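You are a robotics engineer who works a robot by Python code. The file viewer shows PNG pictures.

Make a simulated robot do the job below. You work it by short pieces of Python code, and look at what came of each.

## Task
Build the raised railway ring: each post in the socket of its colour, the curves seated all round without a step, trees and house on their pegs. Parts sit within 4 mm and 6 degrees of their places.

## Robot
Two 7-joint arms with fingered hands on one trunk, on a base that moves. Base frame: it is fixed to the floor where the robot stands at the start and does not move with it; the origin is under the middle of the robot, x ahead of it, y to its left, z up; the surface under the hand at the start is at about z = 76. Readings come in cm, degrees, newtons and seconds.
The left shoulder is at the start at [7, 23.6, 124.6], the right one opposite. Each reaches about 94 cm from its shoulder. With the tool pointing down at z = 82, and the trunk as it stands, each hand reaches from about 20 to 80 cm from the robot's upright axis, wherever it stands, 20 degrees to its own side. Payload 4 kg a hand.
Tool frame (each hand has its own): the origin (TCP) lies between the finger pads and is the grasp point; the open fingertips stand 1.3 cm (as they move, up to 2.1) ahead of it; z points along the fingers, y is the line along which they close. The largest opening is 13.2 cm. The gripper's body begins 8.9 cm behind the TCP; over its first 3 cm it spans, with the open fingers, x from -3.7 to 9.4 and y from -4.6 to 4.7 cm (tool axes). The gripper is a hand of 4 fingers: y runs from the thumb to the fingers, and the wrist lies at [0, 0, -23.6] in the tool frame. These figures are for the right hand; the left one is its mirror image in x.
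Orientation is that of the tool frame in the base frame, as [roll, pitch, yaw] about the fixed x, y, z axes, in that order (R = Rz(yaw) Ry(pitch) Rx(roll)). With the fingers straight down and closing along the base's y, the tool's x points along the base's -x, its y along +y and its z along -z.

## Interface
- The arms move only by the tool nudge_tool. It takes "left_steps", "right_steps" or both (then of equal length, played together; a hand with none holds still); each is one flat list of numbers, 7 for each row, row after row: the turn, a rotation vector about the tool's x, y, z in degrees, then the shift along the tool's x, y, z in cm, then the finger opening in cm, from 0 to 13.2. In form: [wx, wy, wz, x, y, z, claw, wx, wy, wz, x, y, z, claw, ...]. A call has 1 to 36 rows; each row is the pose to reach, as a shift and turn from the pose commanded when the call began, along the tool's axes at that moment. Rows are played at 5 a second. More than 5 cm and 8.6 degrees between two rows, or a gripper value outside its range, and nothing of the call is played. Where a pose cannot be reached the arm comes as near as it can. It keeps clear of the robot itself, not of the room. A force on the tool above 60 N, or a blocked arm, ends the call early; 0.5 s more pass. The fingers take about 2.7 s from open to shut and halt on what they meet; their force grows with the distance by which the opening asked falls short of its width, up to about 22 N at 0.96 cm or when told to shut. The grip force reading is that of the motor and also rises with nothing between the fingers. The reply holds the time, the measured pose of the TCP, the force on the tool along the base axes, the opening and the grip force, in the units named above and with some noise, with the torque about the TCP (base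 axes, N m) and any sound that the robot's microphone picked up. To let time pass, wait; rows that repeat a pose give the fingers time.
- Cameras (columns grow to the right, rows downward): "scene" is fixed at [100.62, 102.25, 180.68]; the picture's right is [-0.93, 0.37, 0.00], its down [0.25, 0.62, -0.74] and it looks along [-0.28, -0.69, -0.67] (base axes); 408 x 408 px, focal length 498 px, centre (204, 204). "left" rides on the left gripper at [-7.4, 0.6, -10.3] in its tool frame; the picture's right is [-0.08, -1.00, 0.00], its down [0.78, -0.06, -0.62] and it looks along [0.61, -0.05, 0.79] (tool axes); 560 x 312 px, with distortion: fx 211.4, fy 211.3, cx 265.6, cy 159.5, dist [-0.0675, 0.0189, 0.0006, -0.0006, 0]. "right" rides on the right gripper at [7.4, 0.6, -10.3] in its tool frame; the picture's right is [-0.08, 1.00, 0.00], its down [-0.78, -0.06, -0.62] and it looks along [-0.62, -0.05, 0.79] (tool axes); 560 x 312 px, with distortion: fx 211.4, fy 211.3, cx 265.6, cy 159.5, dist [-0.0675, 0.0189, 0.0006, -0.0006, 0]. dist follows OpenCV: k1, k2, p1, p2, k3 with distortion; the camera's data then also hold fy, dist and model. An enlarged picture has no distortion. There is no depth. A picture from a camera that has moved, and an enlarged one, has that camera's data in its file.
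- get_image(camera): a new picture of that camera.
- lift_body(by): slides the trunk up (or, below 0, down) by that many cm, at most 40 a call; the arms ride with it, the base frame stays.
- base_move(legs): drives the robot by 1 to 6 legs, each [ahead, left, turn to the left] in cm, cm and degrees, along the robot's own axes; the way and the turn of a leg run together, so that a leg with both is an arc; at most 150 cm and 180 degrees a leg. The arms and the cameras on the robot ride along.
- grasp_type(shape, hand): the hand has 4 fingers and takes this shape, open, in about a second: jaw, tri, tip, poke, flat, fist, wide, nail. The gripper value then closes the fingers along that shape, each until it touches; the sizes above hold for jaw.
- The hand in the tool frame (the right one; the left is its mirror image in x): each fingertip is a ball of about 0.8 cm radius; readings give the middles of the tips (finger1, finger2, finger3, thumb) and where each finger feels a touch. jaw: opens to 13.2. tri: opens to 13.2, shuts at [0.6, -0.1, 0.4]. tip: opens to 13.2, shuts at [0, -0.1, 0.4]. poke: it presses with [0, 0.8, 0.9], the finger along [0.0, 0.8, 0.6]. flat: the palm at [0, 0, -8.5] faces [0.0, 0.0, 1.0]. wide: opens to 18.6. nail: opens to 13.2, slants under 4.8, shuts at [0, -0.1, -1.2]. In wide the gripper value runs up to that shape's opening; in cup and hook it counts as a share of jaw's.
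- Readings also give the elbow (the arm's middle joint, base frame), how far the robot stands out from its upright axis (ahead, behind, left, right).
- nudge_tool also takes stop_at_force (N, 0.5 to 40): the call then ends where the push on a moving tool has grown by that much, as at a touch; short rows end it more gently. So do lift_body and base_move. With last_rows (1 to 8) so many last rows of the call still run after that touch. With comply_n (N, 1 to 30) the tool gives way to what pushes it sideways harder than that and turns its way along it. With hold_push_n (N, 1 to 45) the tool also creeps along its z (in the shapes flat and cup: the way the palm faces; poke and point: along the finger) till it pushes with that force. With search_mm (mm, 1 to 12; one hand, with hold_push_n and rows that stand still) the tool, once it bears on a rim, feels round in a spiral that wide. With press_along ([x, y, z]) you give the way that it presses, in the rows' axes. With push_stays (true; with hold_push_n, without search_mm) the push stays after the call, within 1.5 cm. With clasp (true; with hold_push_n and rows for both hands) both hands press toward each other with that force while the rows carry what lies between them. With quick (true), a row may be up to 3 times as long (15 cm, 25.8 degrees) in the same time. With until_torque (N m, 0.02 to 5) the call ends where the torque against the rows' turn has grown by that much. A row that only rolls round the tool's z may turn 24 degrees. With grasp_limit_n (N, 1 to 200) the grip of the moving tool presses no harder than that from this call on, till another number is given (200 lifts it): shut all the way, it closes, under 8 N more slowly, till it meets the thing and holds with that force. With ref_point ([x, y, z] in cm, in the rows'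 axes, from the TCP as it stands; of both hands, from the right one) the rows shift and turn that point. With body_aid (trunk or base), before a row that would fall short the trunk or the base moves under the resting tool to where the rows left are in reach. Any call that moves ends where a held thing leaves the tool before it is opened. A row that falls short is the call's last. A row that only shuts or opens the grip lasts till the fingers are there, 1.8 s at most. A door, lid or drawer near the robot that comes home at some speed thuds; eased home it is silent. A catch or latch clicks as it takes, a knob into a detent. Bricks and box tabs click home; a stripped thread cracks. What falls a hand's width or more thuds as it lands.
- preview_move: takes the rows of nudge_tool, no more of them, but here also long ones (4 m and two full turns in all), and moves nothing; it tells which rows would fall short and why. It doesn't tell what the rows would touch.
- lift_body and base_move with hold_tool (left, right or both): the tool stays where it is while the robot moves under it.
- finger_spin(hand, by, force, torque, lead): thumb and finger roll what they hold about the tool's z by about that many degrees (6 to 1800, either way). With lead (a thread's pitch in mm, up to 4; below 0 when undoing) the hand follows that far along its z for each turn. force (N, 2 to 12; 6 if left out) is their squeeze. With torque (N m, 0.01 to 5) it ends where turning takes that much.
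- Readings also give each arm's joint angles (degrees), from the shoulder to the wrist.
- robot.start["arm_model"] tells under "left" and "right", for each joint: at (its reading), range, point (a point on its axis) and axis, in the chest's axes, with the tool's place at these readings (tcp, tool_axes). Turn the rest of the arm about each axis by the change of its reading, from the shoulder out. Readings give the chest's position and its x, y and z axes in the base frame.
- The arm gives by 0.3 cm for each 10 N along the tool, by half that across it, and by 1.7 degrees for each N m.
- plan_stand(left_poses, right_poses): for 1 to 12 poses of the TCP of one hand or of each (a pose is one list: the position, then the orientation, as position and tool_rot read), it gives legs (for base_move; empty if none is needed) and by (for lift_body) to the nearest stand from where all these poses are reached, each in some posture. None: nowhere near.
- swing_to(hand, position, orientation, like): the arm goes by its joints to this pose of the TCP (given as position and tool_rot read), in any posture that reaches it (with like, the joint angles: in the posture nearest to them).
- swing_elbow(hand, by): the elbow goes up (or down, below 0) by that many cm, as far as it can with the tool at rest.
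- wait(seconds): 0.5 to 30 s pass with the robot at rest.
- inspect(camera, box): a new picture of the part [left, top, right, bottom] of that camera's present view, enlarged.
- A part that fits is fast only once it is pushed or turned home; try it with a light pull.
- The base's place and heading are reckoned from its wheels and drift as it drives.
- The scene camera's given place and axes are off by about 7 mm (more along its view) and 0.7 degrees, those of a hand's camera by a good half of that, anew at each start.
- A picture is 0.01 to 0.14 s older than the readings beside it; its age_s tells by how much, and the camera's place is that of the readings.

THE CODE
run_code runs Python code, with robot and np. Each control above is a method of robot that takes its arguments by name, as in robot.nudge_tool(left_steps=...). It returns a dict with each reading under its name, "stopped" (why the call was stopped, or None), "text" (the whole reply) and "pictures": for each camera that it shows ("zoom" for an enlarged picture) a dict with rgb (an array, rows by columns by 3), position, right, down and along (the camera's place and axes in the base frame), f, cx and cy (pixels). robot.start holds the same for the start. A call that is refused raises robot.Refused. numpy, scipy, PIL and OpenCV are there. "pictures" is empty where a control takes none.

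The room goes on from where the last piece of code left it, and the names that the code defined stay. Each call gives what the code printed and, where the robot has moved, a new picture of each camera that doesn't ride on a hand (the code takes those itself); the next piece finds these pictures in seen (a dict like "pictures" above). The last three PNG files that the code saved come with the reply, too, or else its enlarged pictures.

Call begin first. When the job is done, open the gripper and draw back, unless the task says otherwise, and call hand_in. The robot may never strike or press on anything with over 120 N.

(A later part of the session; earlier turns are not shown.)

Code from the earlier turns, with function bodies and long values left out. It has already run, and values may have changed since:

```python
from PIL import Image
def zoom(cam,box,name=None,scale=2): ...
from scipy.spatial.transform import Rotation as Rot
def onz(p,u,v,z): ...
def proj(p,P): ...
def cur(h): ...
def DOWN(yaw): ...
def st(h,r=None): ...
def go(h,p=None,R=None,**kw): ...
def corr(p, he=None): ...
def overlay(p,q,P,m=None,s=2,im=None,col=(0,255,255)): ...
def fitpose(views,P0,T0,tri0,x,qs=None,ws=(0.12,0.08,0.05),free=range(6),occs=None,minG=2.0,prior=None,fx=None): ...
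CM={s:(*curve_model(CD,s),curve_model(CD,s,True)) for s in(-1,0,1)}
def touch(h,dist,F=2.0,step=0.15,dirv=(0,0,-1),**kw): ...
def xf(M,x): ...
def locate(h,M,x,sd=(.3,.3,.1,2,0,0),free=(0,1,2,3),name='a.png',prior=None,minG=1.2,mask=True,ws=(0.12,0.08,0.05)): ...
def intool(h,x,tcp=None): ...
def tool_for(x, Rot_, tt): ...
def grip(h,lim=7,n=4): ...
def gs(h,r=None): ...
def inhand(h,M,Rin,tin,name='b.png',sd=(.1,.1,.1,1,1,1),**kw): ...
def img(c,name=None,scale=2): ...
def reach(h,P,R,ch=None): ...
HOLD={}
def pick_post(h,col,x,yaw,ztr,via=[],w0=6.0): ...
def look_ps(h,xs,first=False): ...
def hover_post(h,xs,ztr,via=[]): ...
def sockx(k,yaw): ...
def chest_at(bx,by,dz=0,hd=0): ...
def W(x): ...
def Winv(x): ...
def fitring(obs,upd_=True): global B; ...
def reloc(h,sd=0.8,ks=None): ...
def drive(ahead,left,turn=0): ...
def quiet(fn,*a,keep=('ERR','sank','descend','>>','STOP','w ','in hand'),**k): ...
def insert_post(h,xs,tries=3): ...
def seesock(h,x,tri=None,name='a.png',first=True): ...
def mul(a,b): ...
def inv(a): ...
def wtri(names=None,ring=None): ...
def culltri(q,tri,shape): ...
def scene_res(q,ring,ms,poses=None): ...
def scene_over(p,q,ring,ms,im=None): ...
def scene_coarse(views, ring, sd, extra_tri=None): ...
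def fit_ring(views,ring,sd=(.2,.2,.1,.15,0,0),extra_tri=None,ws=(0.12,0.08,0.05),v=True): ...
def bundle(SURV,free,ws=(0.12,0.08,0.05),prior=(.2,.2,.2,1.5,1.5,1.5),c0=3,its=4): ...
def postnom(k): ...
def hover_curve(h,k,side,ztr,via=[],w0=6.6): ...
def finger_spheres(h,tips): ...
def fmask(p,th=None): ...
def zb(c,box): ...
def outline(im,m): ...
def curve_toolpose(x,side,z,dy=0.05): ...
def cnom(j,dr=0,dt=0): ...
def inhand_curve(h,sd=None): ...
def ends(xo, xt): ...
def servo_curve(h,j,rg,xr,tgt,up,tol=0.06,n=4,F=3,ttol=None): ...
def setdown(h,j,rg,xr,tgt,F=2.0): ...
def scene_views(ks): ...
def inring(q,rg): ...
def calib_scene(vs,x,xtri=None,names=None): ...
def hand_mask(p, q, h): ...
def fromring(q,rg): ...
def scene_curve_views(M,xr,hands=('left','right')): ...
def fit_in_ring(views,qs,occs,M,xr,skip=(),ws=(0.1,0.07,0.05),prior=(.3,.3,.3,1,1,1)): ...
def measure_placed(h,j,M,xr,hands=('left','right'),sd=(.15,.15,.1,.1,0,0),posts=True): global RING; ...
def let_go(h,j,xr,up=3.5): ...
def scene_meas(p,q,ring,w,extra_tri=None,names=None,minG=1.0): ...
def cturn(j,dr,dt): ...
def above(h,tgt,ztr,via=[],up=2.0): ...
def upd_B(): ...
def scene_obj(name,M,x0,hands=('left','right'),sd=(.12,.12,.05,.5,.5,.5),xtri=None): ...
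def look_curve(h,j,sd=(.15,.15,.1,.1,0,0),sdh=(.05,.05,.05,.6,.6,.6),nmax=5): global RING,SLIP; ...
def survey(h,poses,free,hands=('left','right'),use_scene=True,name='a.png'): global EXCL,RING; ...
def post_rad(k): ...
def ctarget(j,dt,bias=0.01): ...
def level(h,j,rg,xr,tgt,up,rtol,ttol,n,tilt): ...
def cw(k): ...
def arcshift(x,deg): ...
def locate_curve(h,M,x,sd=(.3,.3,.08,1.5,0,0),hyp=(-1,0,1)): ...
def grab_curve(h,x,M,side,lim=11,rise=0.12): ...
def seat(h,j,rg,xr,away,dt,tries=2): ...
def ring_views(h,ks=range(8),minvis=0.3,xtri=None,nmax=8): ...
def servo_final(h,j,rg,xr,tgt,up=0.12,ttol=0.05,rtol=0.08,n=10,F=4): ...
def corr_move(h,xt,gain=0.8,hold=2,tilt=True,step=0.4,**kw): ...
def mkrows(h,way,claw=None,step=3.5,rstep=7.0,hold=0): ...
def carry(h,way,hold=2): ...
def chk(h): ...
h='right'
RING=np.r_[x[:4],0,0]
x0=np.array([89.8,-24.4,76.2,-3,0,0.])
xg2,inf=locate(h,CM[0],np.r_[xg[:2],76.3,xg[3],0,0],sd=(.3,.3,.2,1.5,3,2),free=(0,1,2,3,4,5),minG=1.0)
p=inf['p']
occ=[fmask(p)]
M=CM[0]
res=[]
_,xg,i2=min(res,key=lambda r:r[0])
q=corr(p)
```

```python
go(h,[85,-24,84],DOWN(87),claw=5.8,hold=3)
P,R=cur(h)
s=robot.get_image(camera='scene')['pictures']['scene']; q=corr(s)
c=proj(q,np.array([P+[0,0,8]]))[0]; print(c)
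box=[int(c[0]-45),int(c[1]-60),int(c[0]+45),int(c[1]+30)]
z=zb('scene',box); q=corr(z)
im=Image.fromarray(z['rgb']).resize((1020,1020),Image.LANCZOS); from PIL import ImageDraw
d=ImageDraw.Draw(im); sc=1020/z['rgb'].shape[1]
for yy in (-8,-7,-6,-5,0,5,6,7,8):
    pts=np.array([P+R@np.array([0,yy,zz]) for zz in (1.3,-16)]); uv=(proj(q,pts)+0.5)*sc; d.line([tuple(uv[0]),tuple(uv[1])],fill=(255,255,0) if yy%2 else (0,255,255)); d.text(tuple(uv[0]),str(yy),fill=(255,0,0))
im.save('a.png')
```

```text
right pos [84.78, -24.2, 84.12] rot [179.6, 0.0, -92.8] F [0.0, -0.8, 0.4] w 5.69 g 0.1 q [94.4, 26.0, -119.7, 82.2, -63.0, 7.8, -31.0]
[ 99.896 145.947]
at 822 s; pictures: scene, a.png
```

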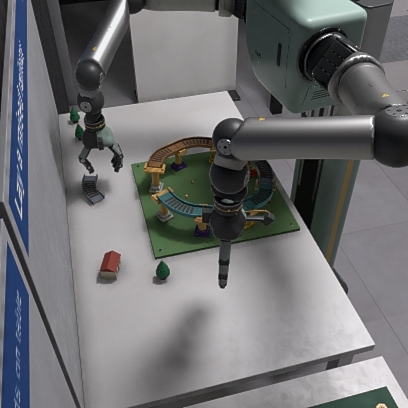

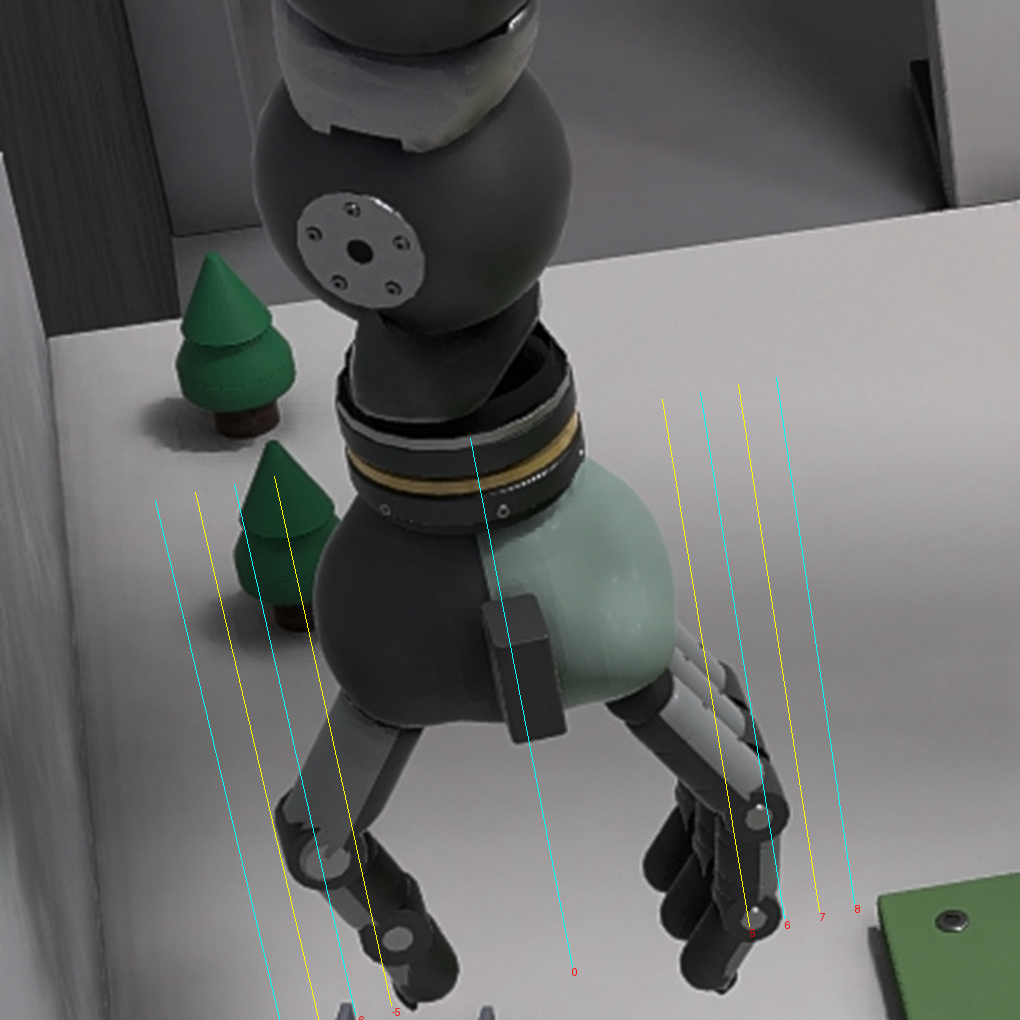

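```python
xg[4:]=0; xg[2]=76.3
P,R=curve_toolpose(xg,-1,82); P=P+0.25*R[:,1]; print(P)
go(h,P-[1.5,0,0],R,claw=5.7,step=1.5,hold=1,stop_at_force=3)
xg,inf=locate(h,M,xg,sd=None,ws=(0.15,0.1,0.08,0.05),minG=1.0)
P,R=curve_toolpose(xg,-1,81); P=P+0.25*R[:,1]; print(P)
go(h,P,R,step=0.4,hold=1,stop_at_force=2.5)
xg,inf=locate(h,M,xg,sd=None,ws=(0.15,0.1,0.08,0.05),minG=1.0); print(intool(h,xg)[1])
f=img(h,'h.png'); zoom('scene',[55,135,135,215],'s.png',2)
```

```text
[ 89.868 -24.214  82.   ]
right pos [88.47, -24.4, 81.96] rot [180.0, -0.2, -92.7] F [0.2, -0.3, -0.2] w 5.75 g 0.2 q [91.2, 20.7, -121.3, 69.7, -61.2, 11.2, -36.5]
loc [ 90.2   -24.17   76.25   -2.832   0.      0.   ] sc 0.00 0.172 197 0.72 sig [0.005 0.011 0.017 0.057]
[ 89.801 -24.15   81.   ]
right pos [90.02, -24.17, 81.04] rot [-179.7, -0.1, -93.0] F [-0.2, 0.6, -0.4] w 5.75 g 0.0 q [89.7, 18.2, -121.8, 64.3, -60.3, 12.5, -38.2]
loc [ 90.242 -24.195  76.294  -2.789   0.      0.   ] sc 0.00 0.158 198 0.81 sig [0.004 0.01  0.016 0.058]
[ 0.073 -0.334  4.67 ]
at 825 s; pictures: scene, a.png, h.png, s.png
```

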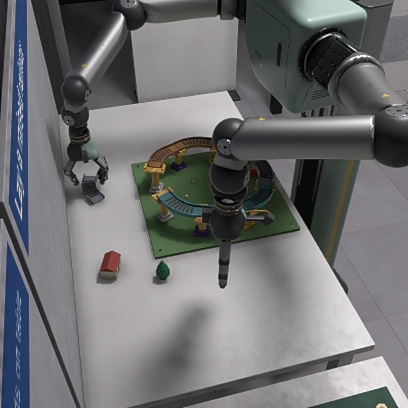

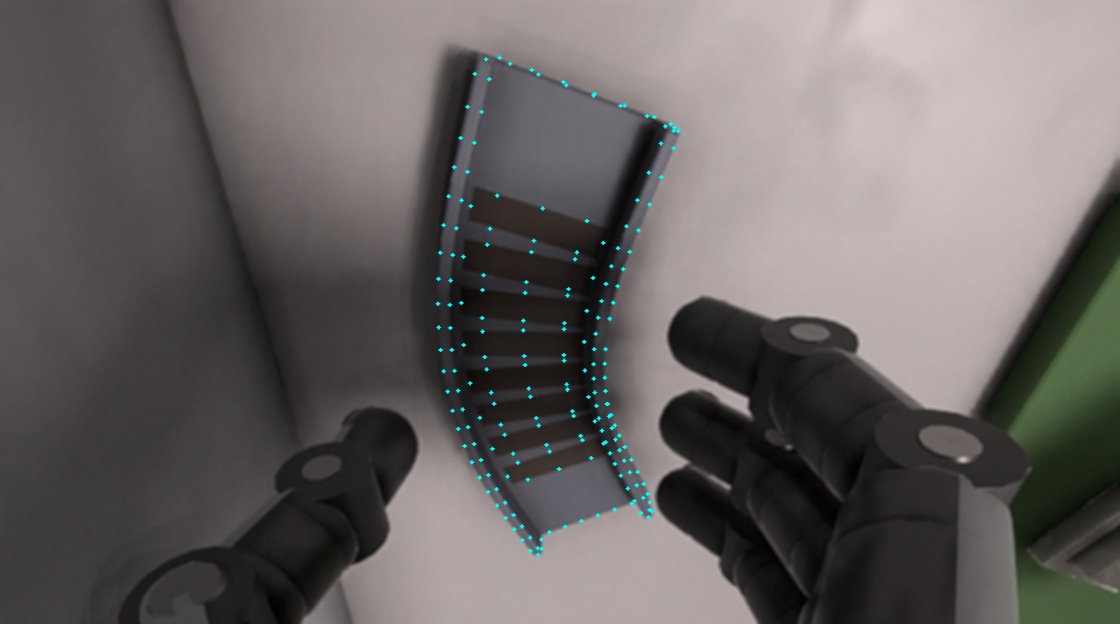

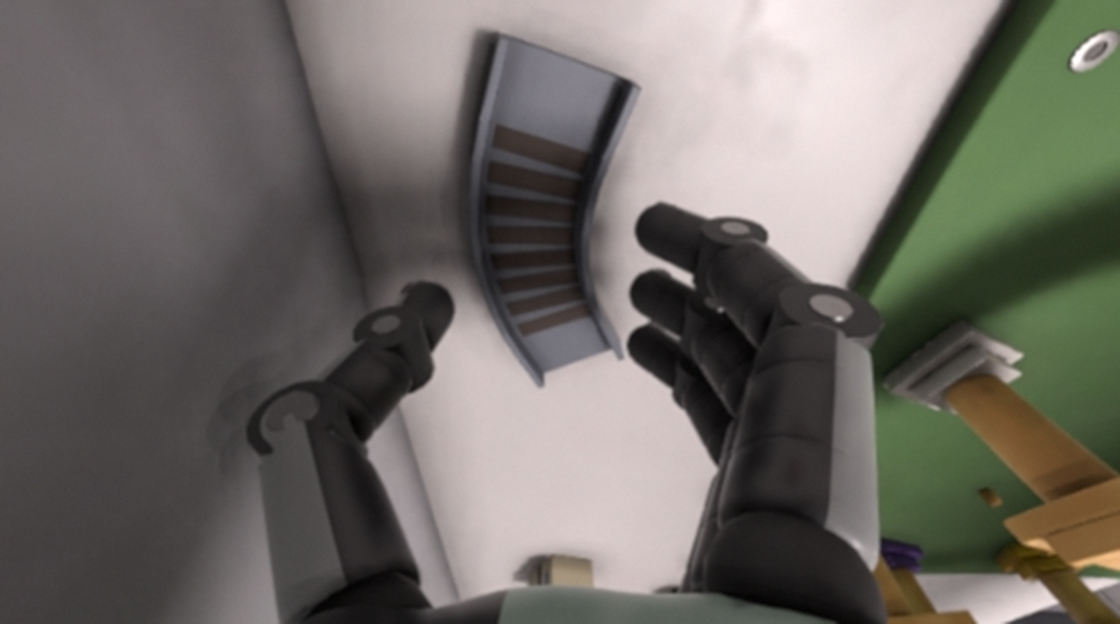

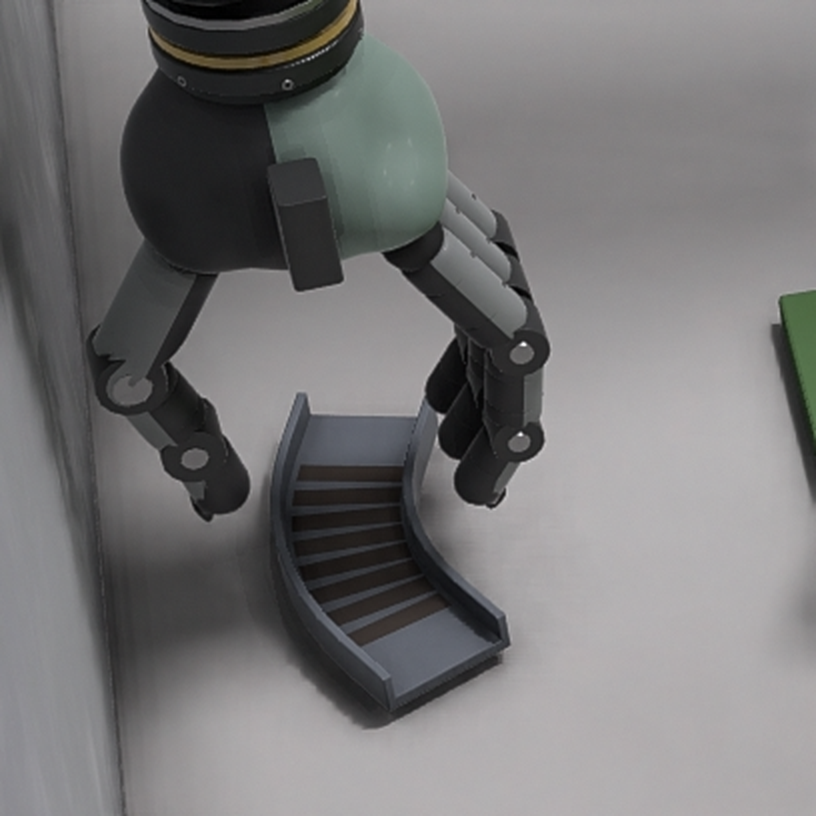

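```python
x=xg
for i in range(3):
    P,R=curve_toolpose(x,-1,x[2]+2.1); P=P+0.15*R[:,1]; go(h,P,R,step=0.5,hold=1,v=False,stop_at_force=2.5)
    x,inf=locate(h,M,x,sd=None,name=None,minG=1.0); P,R=curve_toolpose(x,-1,x[2]+2.1); P=P+0.15*R[:,1]; e=cur(h)[1].T@(P-cur(h)[0]); print('ERR',e)
    if np.abs(e[:2]).max()<0.12: break
r=touch(h,1.5,2.0,0.1); print(r['stopped']); st(h)
x,inf=locate(h,M,x,sd=None,minG=1.0); dz=cur(h)[0][2]-x[2]; print('ERR touch dz',dz)
```

```text
loc [ 90.358 -24.14   76.261  -2.843   0.      0.   ] sc 0.00 0.114 198 0.76 sig [0.004 0.01  0.013 0.057]
ERR [-0.012 -0.034 -0.029]
  >> stopped in row 13 (right hand): the force on the tool changed by as much as was asked; the commanded pose now lies on the row's line, as far along as the tool got
touch: stopped in row 13 (right hand): the force on the tool changed by as much as was asked; the commanded pose now lies on the row's line, as far along as the tool got [90.02, -24.25, 77.5] [-0.1, 0.9, -0.9] [0.01, 0.0, 0.01]
stopped in row 13 (right hand): the force on the tool changed by as much as was asked; the commanded pose now lies on the row's line, as far along as the tool got
right pos [90.02, -24.25, 77.5] rot [179.9, -0.2, -93.0] F [-0.1, 0.9, -0.9] w 5.73 g 0.1 q [85.5, 15.8, -123.0, 58.3, -58.0, 13.3, -40.1]
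loc [ 90.298 -24.241  76.387  -1.5     0.      0.   ] sc 0.00 0.388 174 0.42 sig [0.007 0.013 0.019 0.086]
ERR touch dz 1.010736072382116
at 830 s; pictures: scene, a.png
```

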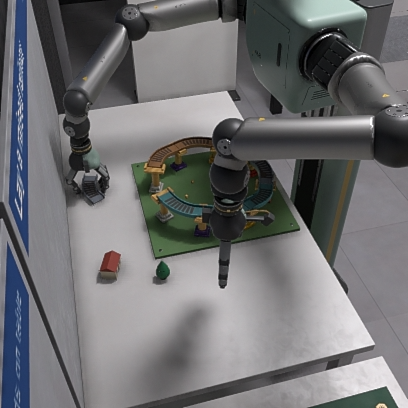

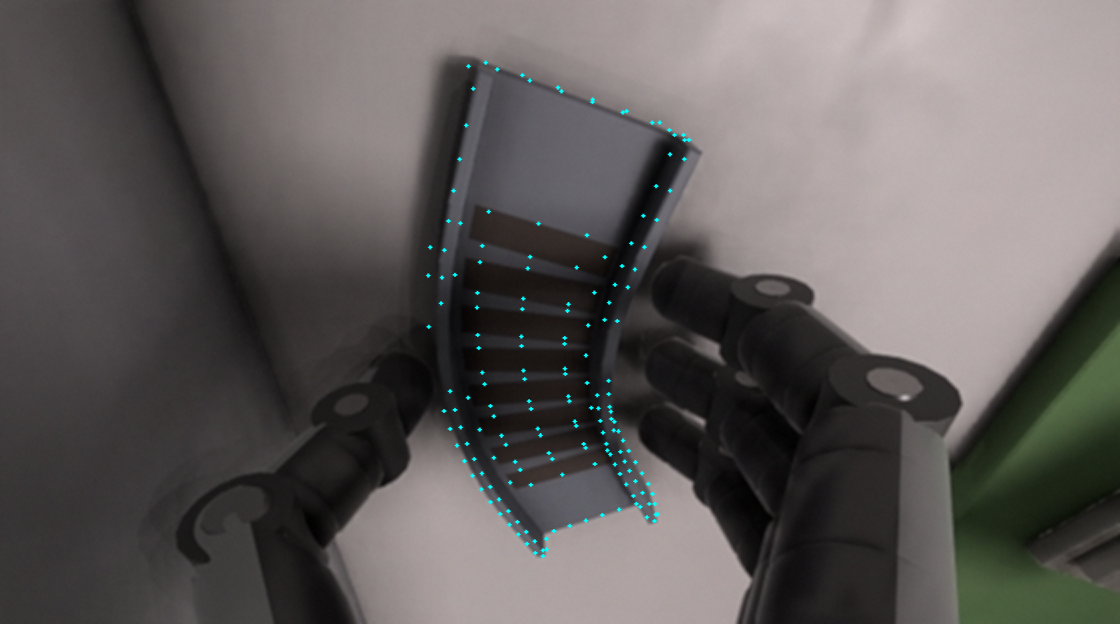

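```python
x[3]=-2.85; x[2]=76.28
x,inf=locate(h,M,x,sd=None,name=None,minG=1.0,ws=(0.18,0.12,0.08,0.05))
assert abs(x[3]+2.85)<0.4
P,R=curve_toolpose(x,-1,cur(h)[0][2]+0.1); go(h,claw=5.2,v=False); go(h,P,R,hold=1)
img(h); x,inf=locate(h,M,x,sd=None,name=None,minG=1.0,ws=(0.18,0.12,0.08,0.05))
Rin,tin=intool(h,x); r=grip(h,11); print(r[h+'_width']); gs(h); assert 3.6<r[h+'_width']<4.6
p,R=cur(h); go(h,p+[0,0,2.5],R,step=0.8,hold=1,v=False); go(h,p+[-2,0,4],R,step=0.8,hold=1); img(h)
Rin,tin,inf=inhand(h,M,Rin,tin,name='a.png',sd=(.12,.12,.12,1.5,1.5,1.5)); gs(h); HOLD[h]=[M,Rin,tin]
```

```text
loc [ 90.192 -24.126  76.324  -2.952   0.      0.   ] sc 0.00 0.15 196 0.79 sig [0.004 0.01  0.012 0.058]
right pos [89.89, -24.02, 77.55] rot [179.9, -0.1, -93.0] F [0.4, -0.1, -0.7] w 5.22 g 0.1 q [85.5, 15.7, -122.8, 58.5, -58.0, 13.2, -39.9]
loc [ 90.262 -24.243  76.361  -2.906   0.      0.   ] sc 0.00 0.139 193 0.81 sig [0.004 0.01  0.012 0.06 ]
w 4.32 g 11.3 F [-0.7, 0.5, -0.5] tips [[2.24, 2.89, 0.54], [0.05, 2.48, 0.55], [-2.31, 2.86, 0.49], [0.05, -3.17, 0.29]] touch ['right_touch: [[2.56, 2.22, 0.51], [-0.01, 1.85, 0.5], [-2.46, 2.31, 0.51], [0.1, -2.42, 0.39]]']
4.32
w 4.32 g 11.3 F [-0.7, 0.5, -0.5] tips [[2.24, 2.89, 0.54], [0.05, 2.48, 0.55], [-2.31, 2.86, 0.49], [0.05, -3.17, 0.29]] touch ['right_touch: [[2.56, 2.22, 0.51], [-0.01, 1.85, 0.5], [-2.46, 2.31, 0.51], [0.1, -2.42, 0.39]]']
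right pos [87.85, -24.12, 81.5] rot [-180.0, 0.2, -92.7] F [0.0, 0.1, -0.6] w 4.26 g 10.8 q [90.5, 21.6, -120.1, 71.2, -61.3, 9.7, -36.1]
loc [ 88.037 -24.258  80.356  -3.651  -0.126   0.394] sc 0.82 0.134 166 0.77 sig [0.006 0.011 0.017 0.066 0.326 0.154]
   in hand [ 0.202 -0.291  1.1  ] tilt [ 0.043 -0.196  0.991]
w 4.26 g 10.8 F [0.0, 0.1, -0.6] tips [[2.28, 2.83, 0.49], [0.05, 2.48, 0.55], [-2.31, 2.86, 0.49], [0.05, -3.17, 0.29]] touch ['right_touch: [[2.52, 2.36, 0.49], [-0.15, 1.94, 0.48], [-2.45, 2.27, 0.38], [0.16, -2.49, 0.24]]']
at 836 s; pictures: scene, a.png
```

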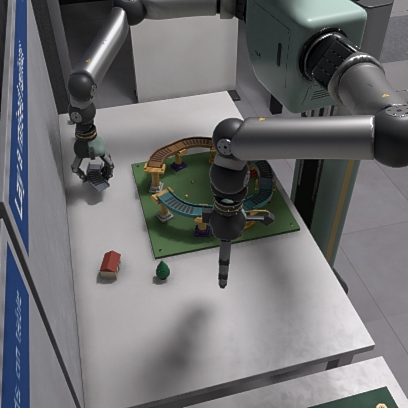

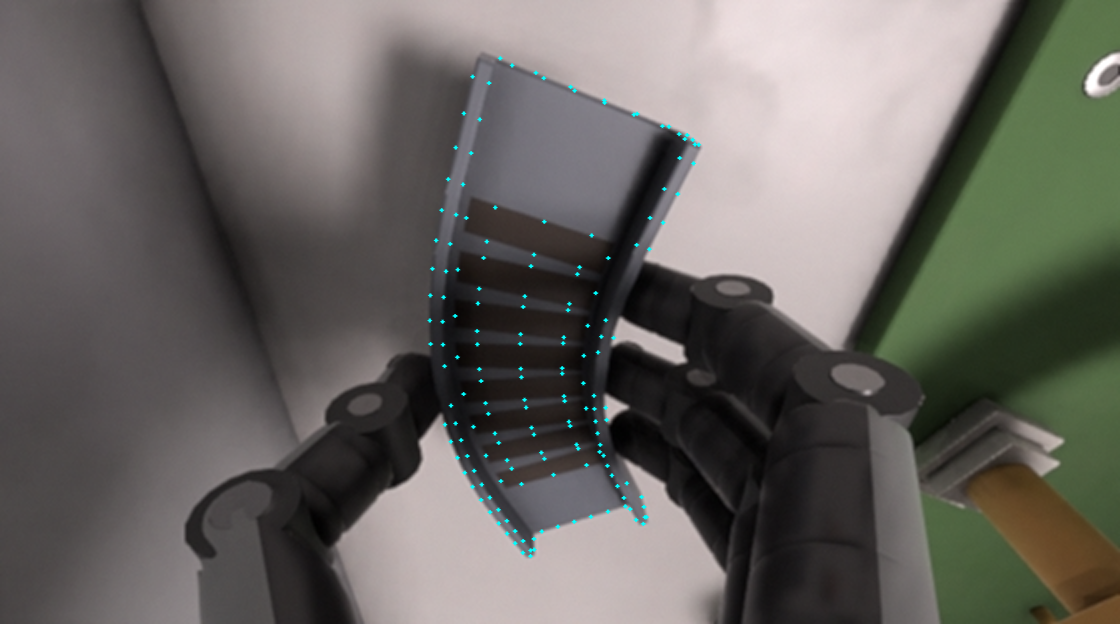

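```python
tgt=ctarget(7,-0.03,0.04); P,R=tool_for(mul(RING,tgt)+[0,0,3,0,0,0],Rin,tin); print(P,Rot.from_matrix(R).as_euler('xyz',degrees=True))
p,R0=cur(h)
carry(h,[([86,-24,93],R0),([P[0],P[1],93],R)]); go(h,P,R,hold=2)
rg,xr=look_curve(h,7,sd=(.4,.4,.1,.4,0,0),sdh=(.1,.1,.1,1,1,1)); print(RING)
rg,xr=look_curve(h,7); print(RING)
```

```text
[73.197 -9.074 89.671] [179.809  -0.238 -97.343]
right pos [73.19, -9.02, 89.85] rot [179.7, -0.3, -97.6] F [0.6, -0.9, -1.0] w 4.19 g 10.7 q [100.9, 13.7, -115.0, 104.6, -66.1, 4.9, 6.4]
   in hand [ 0.556 -0.289  1.223] d [0.355 0.002 0.123] [ 0.173 -0.836  1.879] 0.143 0.79
ring [56.015 -6.896 77.195 14.536  0.042  0.037] med 0.172 383 inl 0.70 sig [0.008 0.008 0.014 0.018 0.037 0.042]
ERR [ 0.7 -0.2 -2.4] ends [-0.13 -0.25  2.81] [ 0.23 -0.31  2.98] | hand-only [-0.01  0.01 -0.02] scene n 137 0.23 slip [ 0.2 -0.8  1.9]
[55.998 -6.883 77.182 14.524  0.     0.   ]
   in hand [ 0.556 -0.29   1.229] d [-0.001 -0.001  0.006] [-0.055 -0.031 -0.013] 0.146 0.82
ring [56.015 -6.896 77.196 14.53   0.052  0.037] med 0.181 390 inl 0.69 sig [0.008 0.008 0.014 0.018 0.038 0.042]
ERR [ 0.8 -0.2 -2.4] ends [-0.13 -0.25  2.8 ] [ 0.23 -0.31  2.98] | hand-only [-0.01  0.01 -0.03] scene n 137 0.23 slip [-0.1 -0.  -0. ]
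[55.998 -6.879 77.181 14.515  0.     0.   ]
at 843 s; pictures: scene, a.png
```

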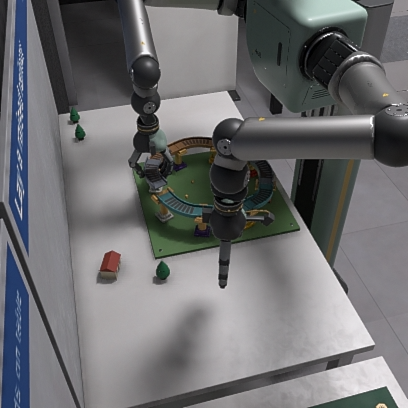

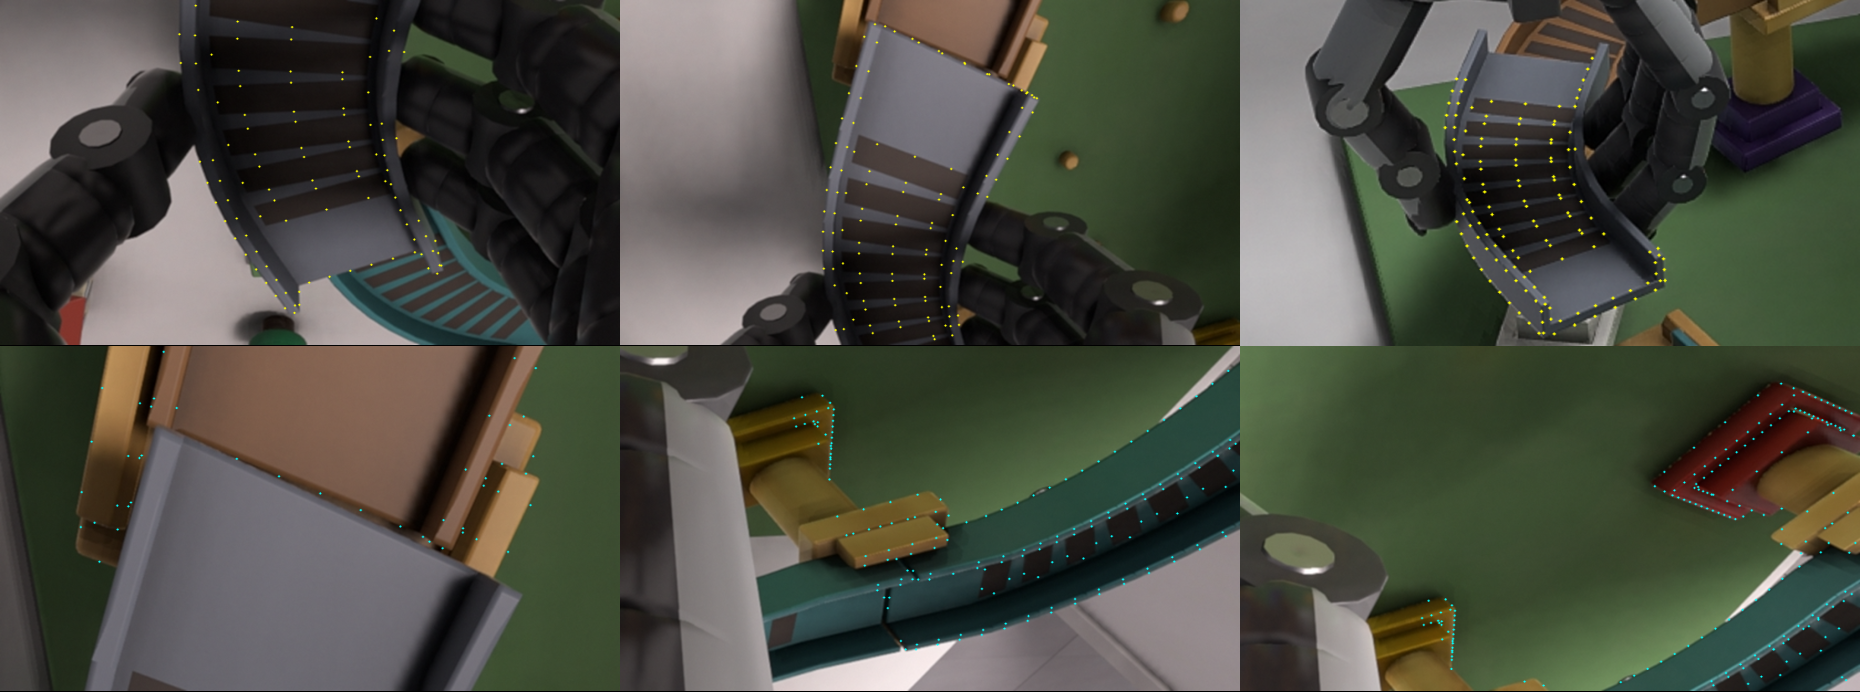

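```python
j=7
rg,xr,ok=quiet(level,h,j,rg,xr,ctarget(j,-0.03,0.35),1.8,0.1,0.08,5,True); print(ok)
if ok: rg,xr,ok=quiet(level,h,j,rg,xr,ctarget(j,-0.03,0.3),1.05,0.1,0.08,4,False); print(ok)
print(ends(ctarget(j,-0.03,0.3),cnom(j)), ends(ctarget(j,-0.03,0.08),cnom(j)))
```

```text
in hand [ 0.567 -0.291  1.214] d [ 0.011 -0.001 -0.016] [0.319 0.073 0.024] 0.142 0.79
ERR [ 0.1 -0.1 -0.3] ends [0.46 0.06 1.77] [ 0.43 -0.31  1.79] | hand-only [-0.01  0.05 -0.02] scene n 138 0.25 slip [0.3 0.1 0. ]
   in hand [ 0.569 -0.292  1.209] d [ 0.002 -0.001 -0.004] [0.011 0.021 0.005] 0.141 0.79
ERR [-0.  -0.1  0.2] ends [0.36 0.09 1.8 ] [ 0.28 -0.18  1.8 ] | hand-only [-0.01  0.01  0.  ] scene n 136 0.26 slip [0. 0. 0.]
True
   in hand [ 0.564 -0.292  1.214] d [-0.004  0.     0.005] [-0.003  0.03  -0.026] 0.145 0.75
ERR [-0.1 -0.1  0.2] ends [0.38 0.04 1.08] [ 0.27 -0.23  1.07] | hand-only [-0.01  0.    0.01] scene n 137 0.26 slip [-0.  0. -0.]
   in hand [ 0.569 -0.291  1.21 ] d [ 0.005  0.001 -0.005] [-0.014  0.018  0.02 ] 0.143 0.78
ERR [-0.1  0.  -0.3] ends [0.27 0.05 1.1 ] [ 0.3  -0.19  1.08] | hand-only [-0.01  0.    0.01] scene n 136 0.25 slip [-0.  0.  0.]
True
[array([0.257, 0.082, 0.   ]), array([ 0.284, -0.143,  0.   ])] [array([ 0.037, -0.009,  0.   ]), array([ 0.064, -0.051,  0.   ])]
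at 847 s; pictures: scene, a.png
```

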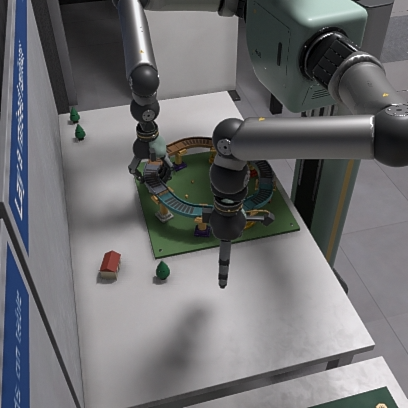

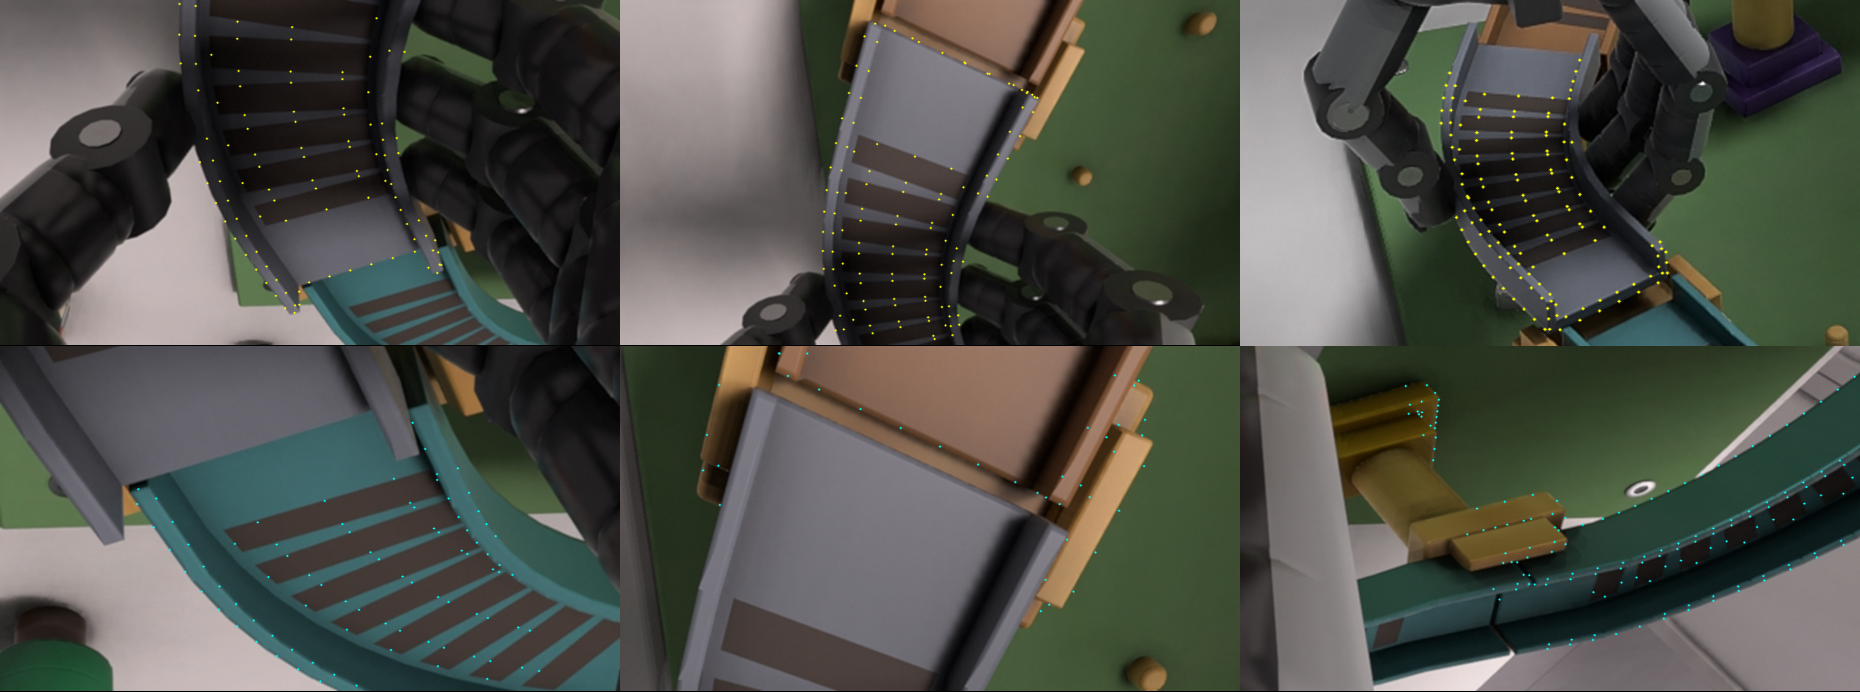

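```python
t1=ctarget(j,-0.015,0.07)
rg,xr,ok=quiet(level,h,j,rg,xr,t1,1.0,0.06,0.07,6,False); print(ok)
if ok: rg,xr,ok=quiet(level,h,j,rg,xr,t1,0.72,0.06,0.05,6,False); print(ok)
if ok: rg,xr,ok=quiet(level,h,j,rg,xr,t1,0.25,0.1,0.1,2,False); print(ok)
if ok: rg,xr,ok=quiet(servo_final,h,j,rg,xr,ctarget(j,-0.015,0.05),n=12); print(ok)
st(h)
```

```text
in hand [ 0.565 -0.294  1.211] d [-0.004 -0.003  0.001] [ 0.111  0.005 -0.007] 0.134 0.77
ERR [-0.1 -0.1 -0.3] ends [0.19 0.03 0.97] [ 0.22 -0.14  0.94] | hand-only [-0.02  0.    0.01] scene n 135 0.25 slip [ 0.1  0.  -0. ]
   in hand [ 0.551 -0.296  1.231] d [-0.014 -0.002  0.02 ] [-0.091 -0.071 -0.01 ] 0.152 0.75
ERR [-0.1 -0.  -0.4] ends [ 0.02 -0.04  1.03] [ 0.06 -0.07  1.01] | hand-only [-0.01  0.02 -0.01] scene n 135 0.24 slip [-0.1 -0.1 -0. ]
True
   in hand [ 0.549 -0.296  1.232] d [-0.002 -0.     0.001] [ 0.002  0.016 -0.014] 0.147 0.76
ERR [-0.1 -0.  -0.3] ends [-0.07 -0.03  0.8 ] [-0.   -0.    0.77] | hand-only [-0.01  0.01 -0.01] scene n 133 0.22 slip [ 0.  0. -0.]
   in hand [ 0.559 -0.296  1.219] d [ 0.011  0.001 -0.013] [0.151 0.023 0.011] 0.132 0.76
ERR [-0.1 -0.2 -0.3] ends [-0.08  0.01  0.67] [0.01 0.03 0.64] | hand-only [-0.01  0.01  0.  ] scene n 133 0.20 slip [0.2 0.  0. ]
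   in hand [ 0.586 -0.301  1.207] d [ 0.027 -0.005 -0.011] [ 0.065  1.419 -0.128] 0.127 0.8
ERR [-1.6 -0.2  0.4] ends [0.05 0.14 0.86] [0.06 0.09 0.5 ] | hand-only [-0.01 -0.    0.02] scene n 127 0.24 slip [ 0.1  1.4 -0.1]
ERR contact/slip
False
right pos [73.119, -8.606, 87.307] rot [179.25, -1.274, -95.108] F [0.5, 0.7, -0.6] w 4.16 g 11.1 q [98.6, 11.6, -116.5, 101.6, -65.3, 4.1, 3.0]
at 852 s; pictures: scene, a.png
```

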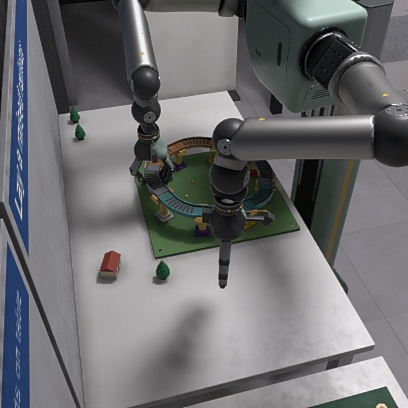

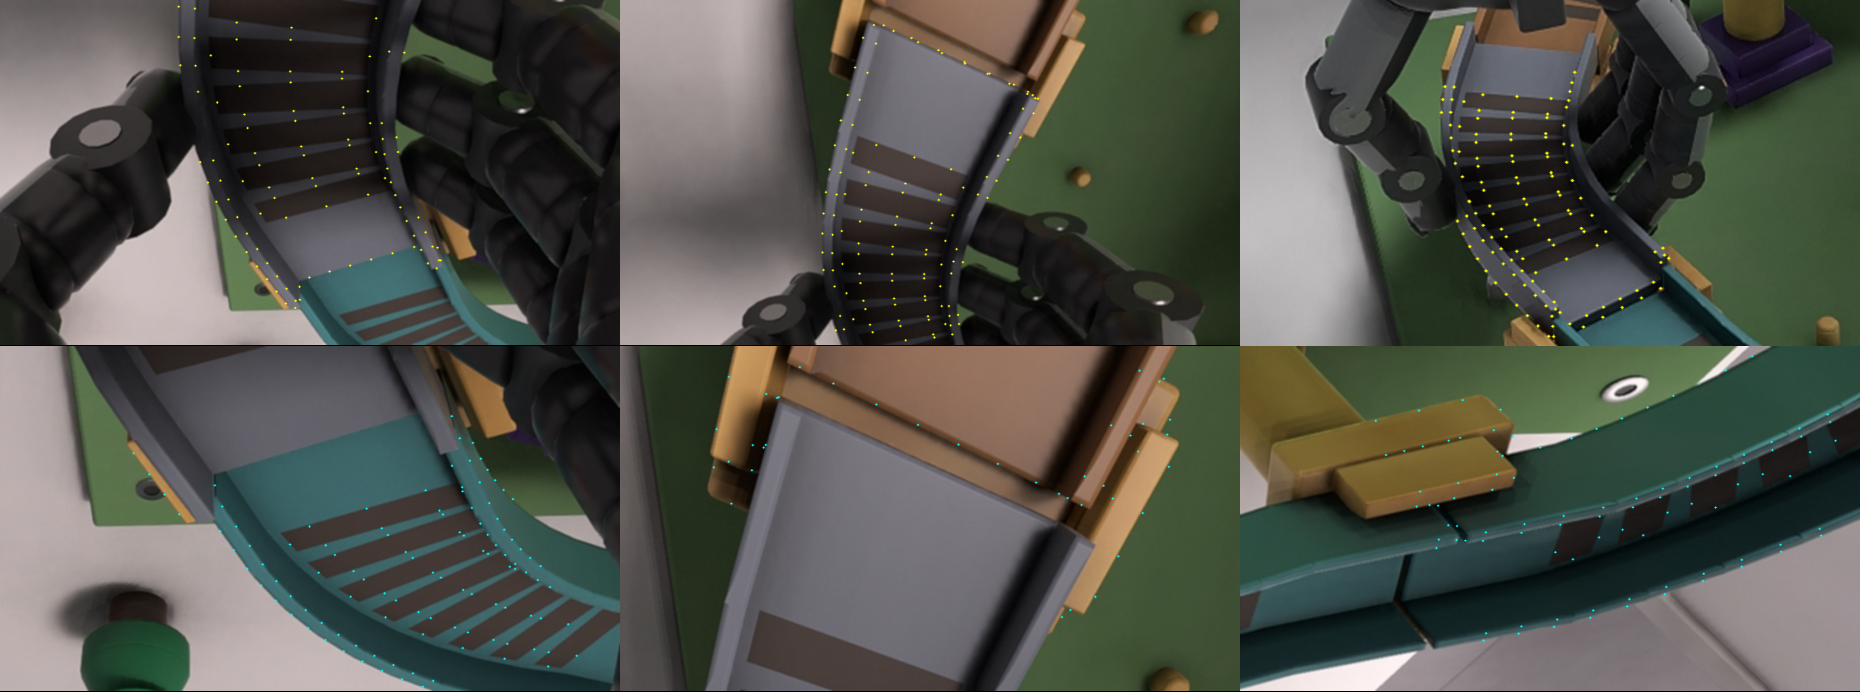

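```python
t1=ctarget(j,-0.03,0.07)
rg,xr,ok=quiet(level,h,j,rg,xr,t1,0.75,0.07,0.05,6,True); print(ok); st(h)
```

```text
   in hand [ 0.58  -0.299  1.212] d [-0.007  0.001  0.004] [-0.126  0.017 -0.019] 0.13 0.78
ERR [ 0.2 -0.1 -0. ] ends [0.1  0.02 0.8 ] [ 0.09 -0.06  0.84] | hand-only [-0.01  0.    0.01] scene n 134 0.26 slip [-0.1  0.  -0. ]
   in hand [ 0.573 -0.3    1.217] d [-0.007 -0.001  0.006] [ 0.037 -0.012 -0.019] 0.15 0.77
ERR [ 0.1 -0.  -0.5] ends [ 0.08 -0.04  0.77] [ 0.13 -0.13  0.79] | hand-only [-0.    0.05 -0.02] scene n 138 0.23 slip [ 0. -0. -0.]
   in hand [ 0.579 -0.306  1.209] d [ 0.006 -0.006 -0.008] [ 0.191 -0.149  0.061] 0.125 0.78
ERR [ 0.3 -0.2 -0.5] ends [ 0.04 -0.03  0.73] [ 0.12 -0.09  0.8 ] | hand-only [-0.01  0.06 -0.02] scene n 138 0.21 slip [ 0.2 -0.1  0.1]
True
right pos [73.115, -8.812, 87.443] rot [179.128, 0.566, -96.015] F [0.0, 0.0, -0.2] w 4.16 g 11.2 q [98.4, 13.6, -116.1, 102.9, -64.2, 3.4, 3.2]
at 854 s; pictures: scene, a.png
```

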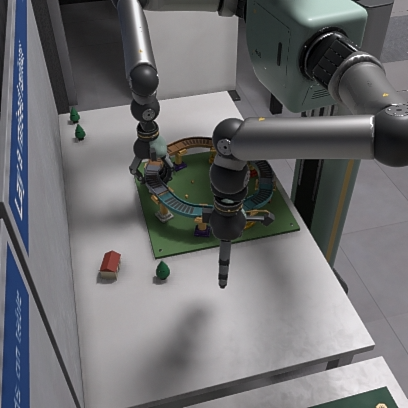

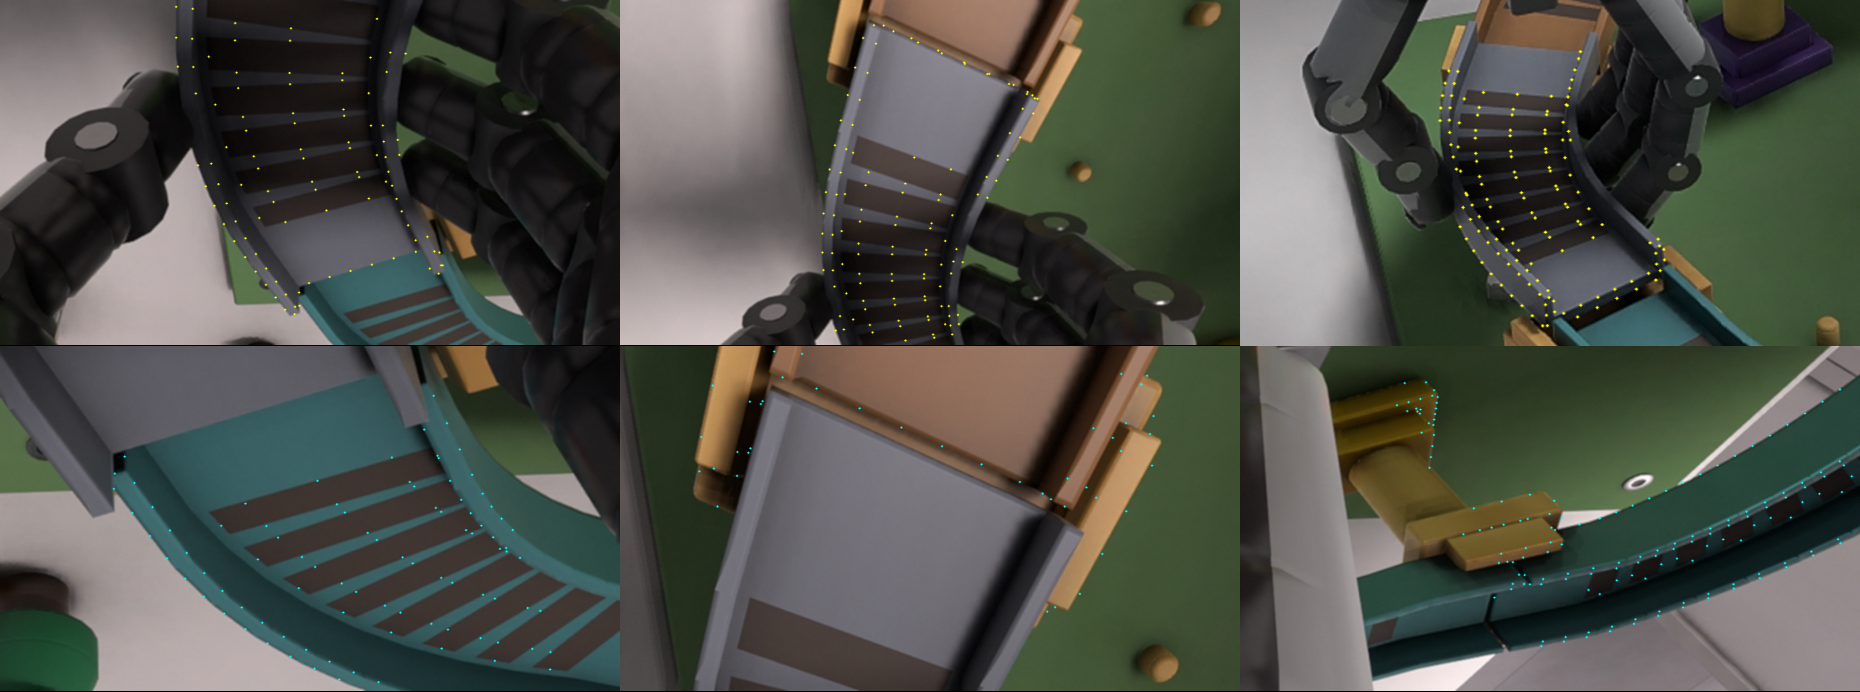

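```python
t1=ctarget(j,-0.02,0.06)
rg,xr,ok=quiet(level,h,j,rg,xr,t1,0.25,0.1,0.1,2,False); print(ok)
if ok: rg,xr,ok=quiet(servo_final,h,j,rg,xr,ctarget(j,-0.02,0.06),n=8,ttol=0.07,rtol=0.1); print(ok)
st(h)
```

```text
in hand [ 0.576 -0.301  1.205] d [-0.003  0.005 -0.005] [-0.559 -0.635  0.106] 0.142 0.79
ERR [ 0.8  0.4 -0.1] ends [-0.03  0.03  0.13] [0.03 0.03 0.32] | hand-only [-0.01 -0.    0.02] scene n 125 0.25 slip [-0.6 -0.6  0.1]
True
   in hand [ 0.568 -0.307  1.213] d [-0.008 -0.006  0.009] [0.185 0.349 0.008] 0.14 0.79
ERR [ 0.4  0.2 -0.2] ends [ 0.04 -0.03  0.09] [ 0.04 -0.06  0.19] | hand-only [-0.    0.    0.01] scene n 123 0.21 slip [0.2 0.3 0. ]
True
right pos [73.073, -8.883, 86.818] rot [179.097, 0.454, -95.601] F [0.1, 0.5, 0.5] w 4.17 g 11.0 q [97.7, 13.4, -116.5, 102.4, -63.8, 2.9, 2.4]
at 856 s; pictures: scene, a.png
```

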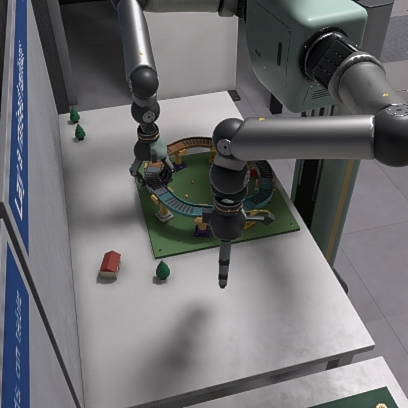

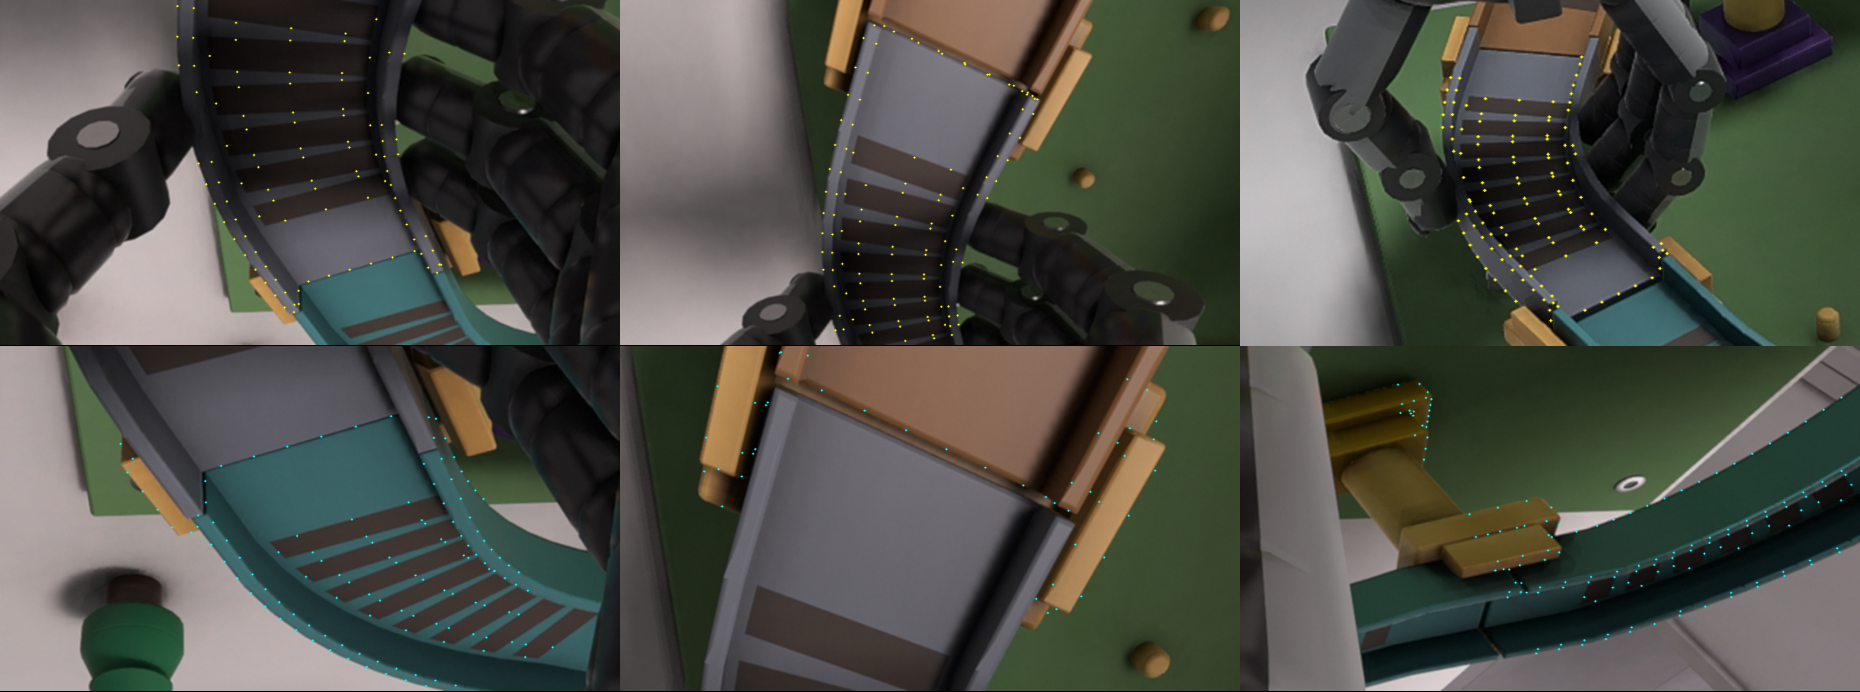

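```python
r=let_go(h,7,xr); print(r)
p,R=cur(h); go(h,p+[0,0,3],DOWN(83),claw=13.2,hold=1)
SV=quiet(survey,h,[(None,0),([72,-2,93],95),([70,-16,93],70)],['C6','C7','C0','P7','P0']); st(h)
zoom('scene',[125,125,305,265],'s.png',2)
```

```text
ring [56.021 -6.992 77.192 14.558  0.137  0.06 ] med 0.159 511 inl 0.75 sig [0.004 0.007 0.009 0.015 0.018 0.037]
   fit [(124, 0.16), (141, 0.15), (194, 0.19)]
ERR placed 7 [ 0.008 -0.063  0.056] [-0.024 -0.202 -0.077] ends [ 0.022 -0.057  0.052] [-0.008 -0.063  0.047]
[ 16.139  -6.753   8.456 -22.577  -0.202  -0.024]
right pos [72.96, -8.71, 93.22] rot [-179.7, 0.0, -97.1] F [0.3, -0.3, -0.3] w 9.29 g 0.1 q [104.3, 14.6, -112.3, 107.1, -68.3, 7.5, 7.7]
ERR C6 [ 0.07 -0.05  0.07] [-0.  -0.5 -0.4] ends [ 0.04 -0.03  0.05] [ 0.1  -0.08  0.05]
ERR C7 [ 0.01 -0.07  0.08] [ 0.  -0.6 -0. ] ends [ 0.03 -0.06  0.06] [-0.02 -0.07  0.06]
ERR C0 [0.05 0.   0.06] [-0.1 -0.2  0. ] ends [0.05 0.02 0.06] [ 0.04 -0.01  0.05]
ERR P7 [-0.03 -0.06  0.04] [-0.3  0.1  0.1] top [-0.03 -0.02  0.04]
ERR P0 [-0.02  0.02  0.04] [0.3 0.1 0.3] top [-0.01 -0.02  0.04]
right pos [70.107, -16.088, 93.288] rot [179.767, 0.1, -109.977] F [0.2, -0.1, 0.5] w 13.21 g 0.0 q [105.7, 27.4, -113.7, 118.9, -68.9, 4.5, 18.6]
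at 864 s; pictures: scene, a.png, s.png
```

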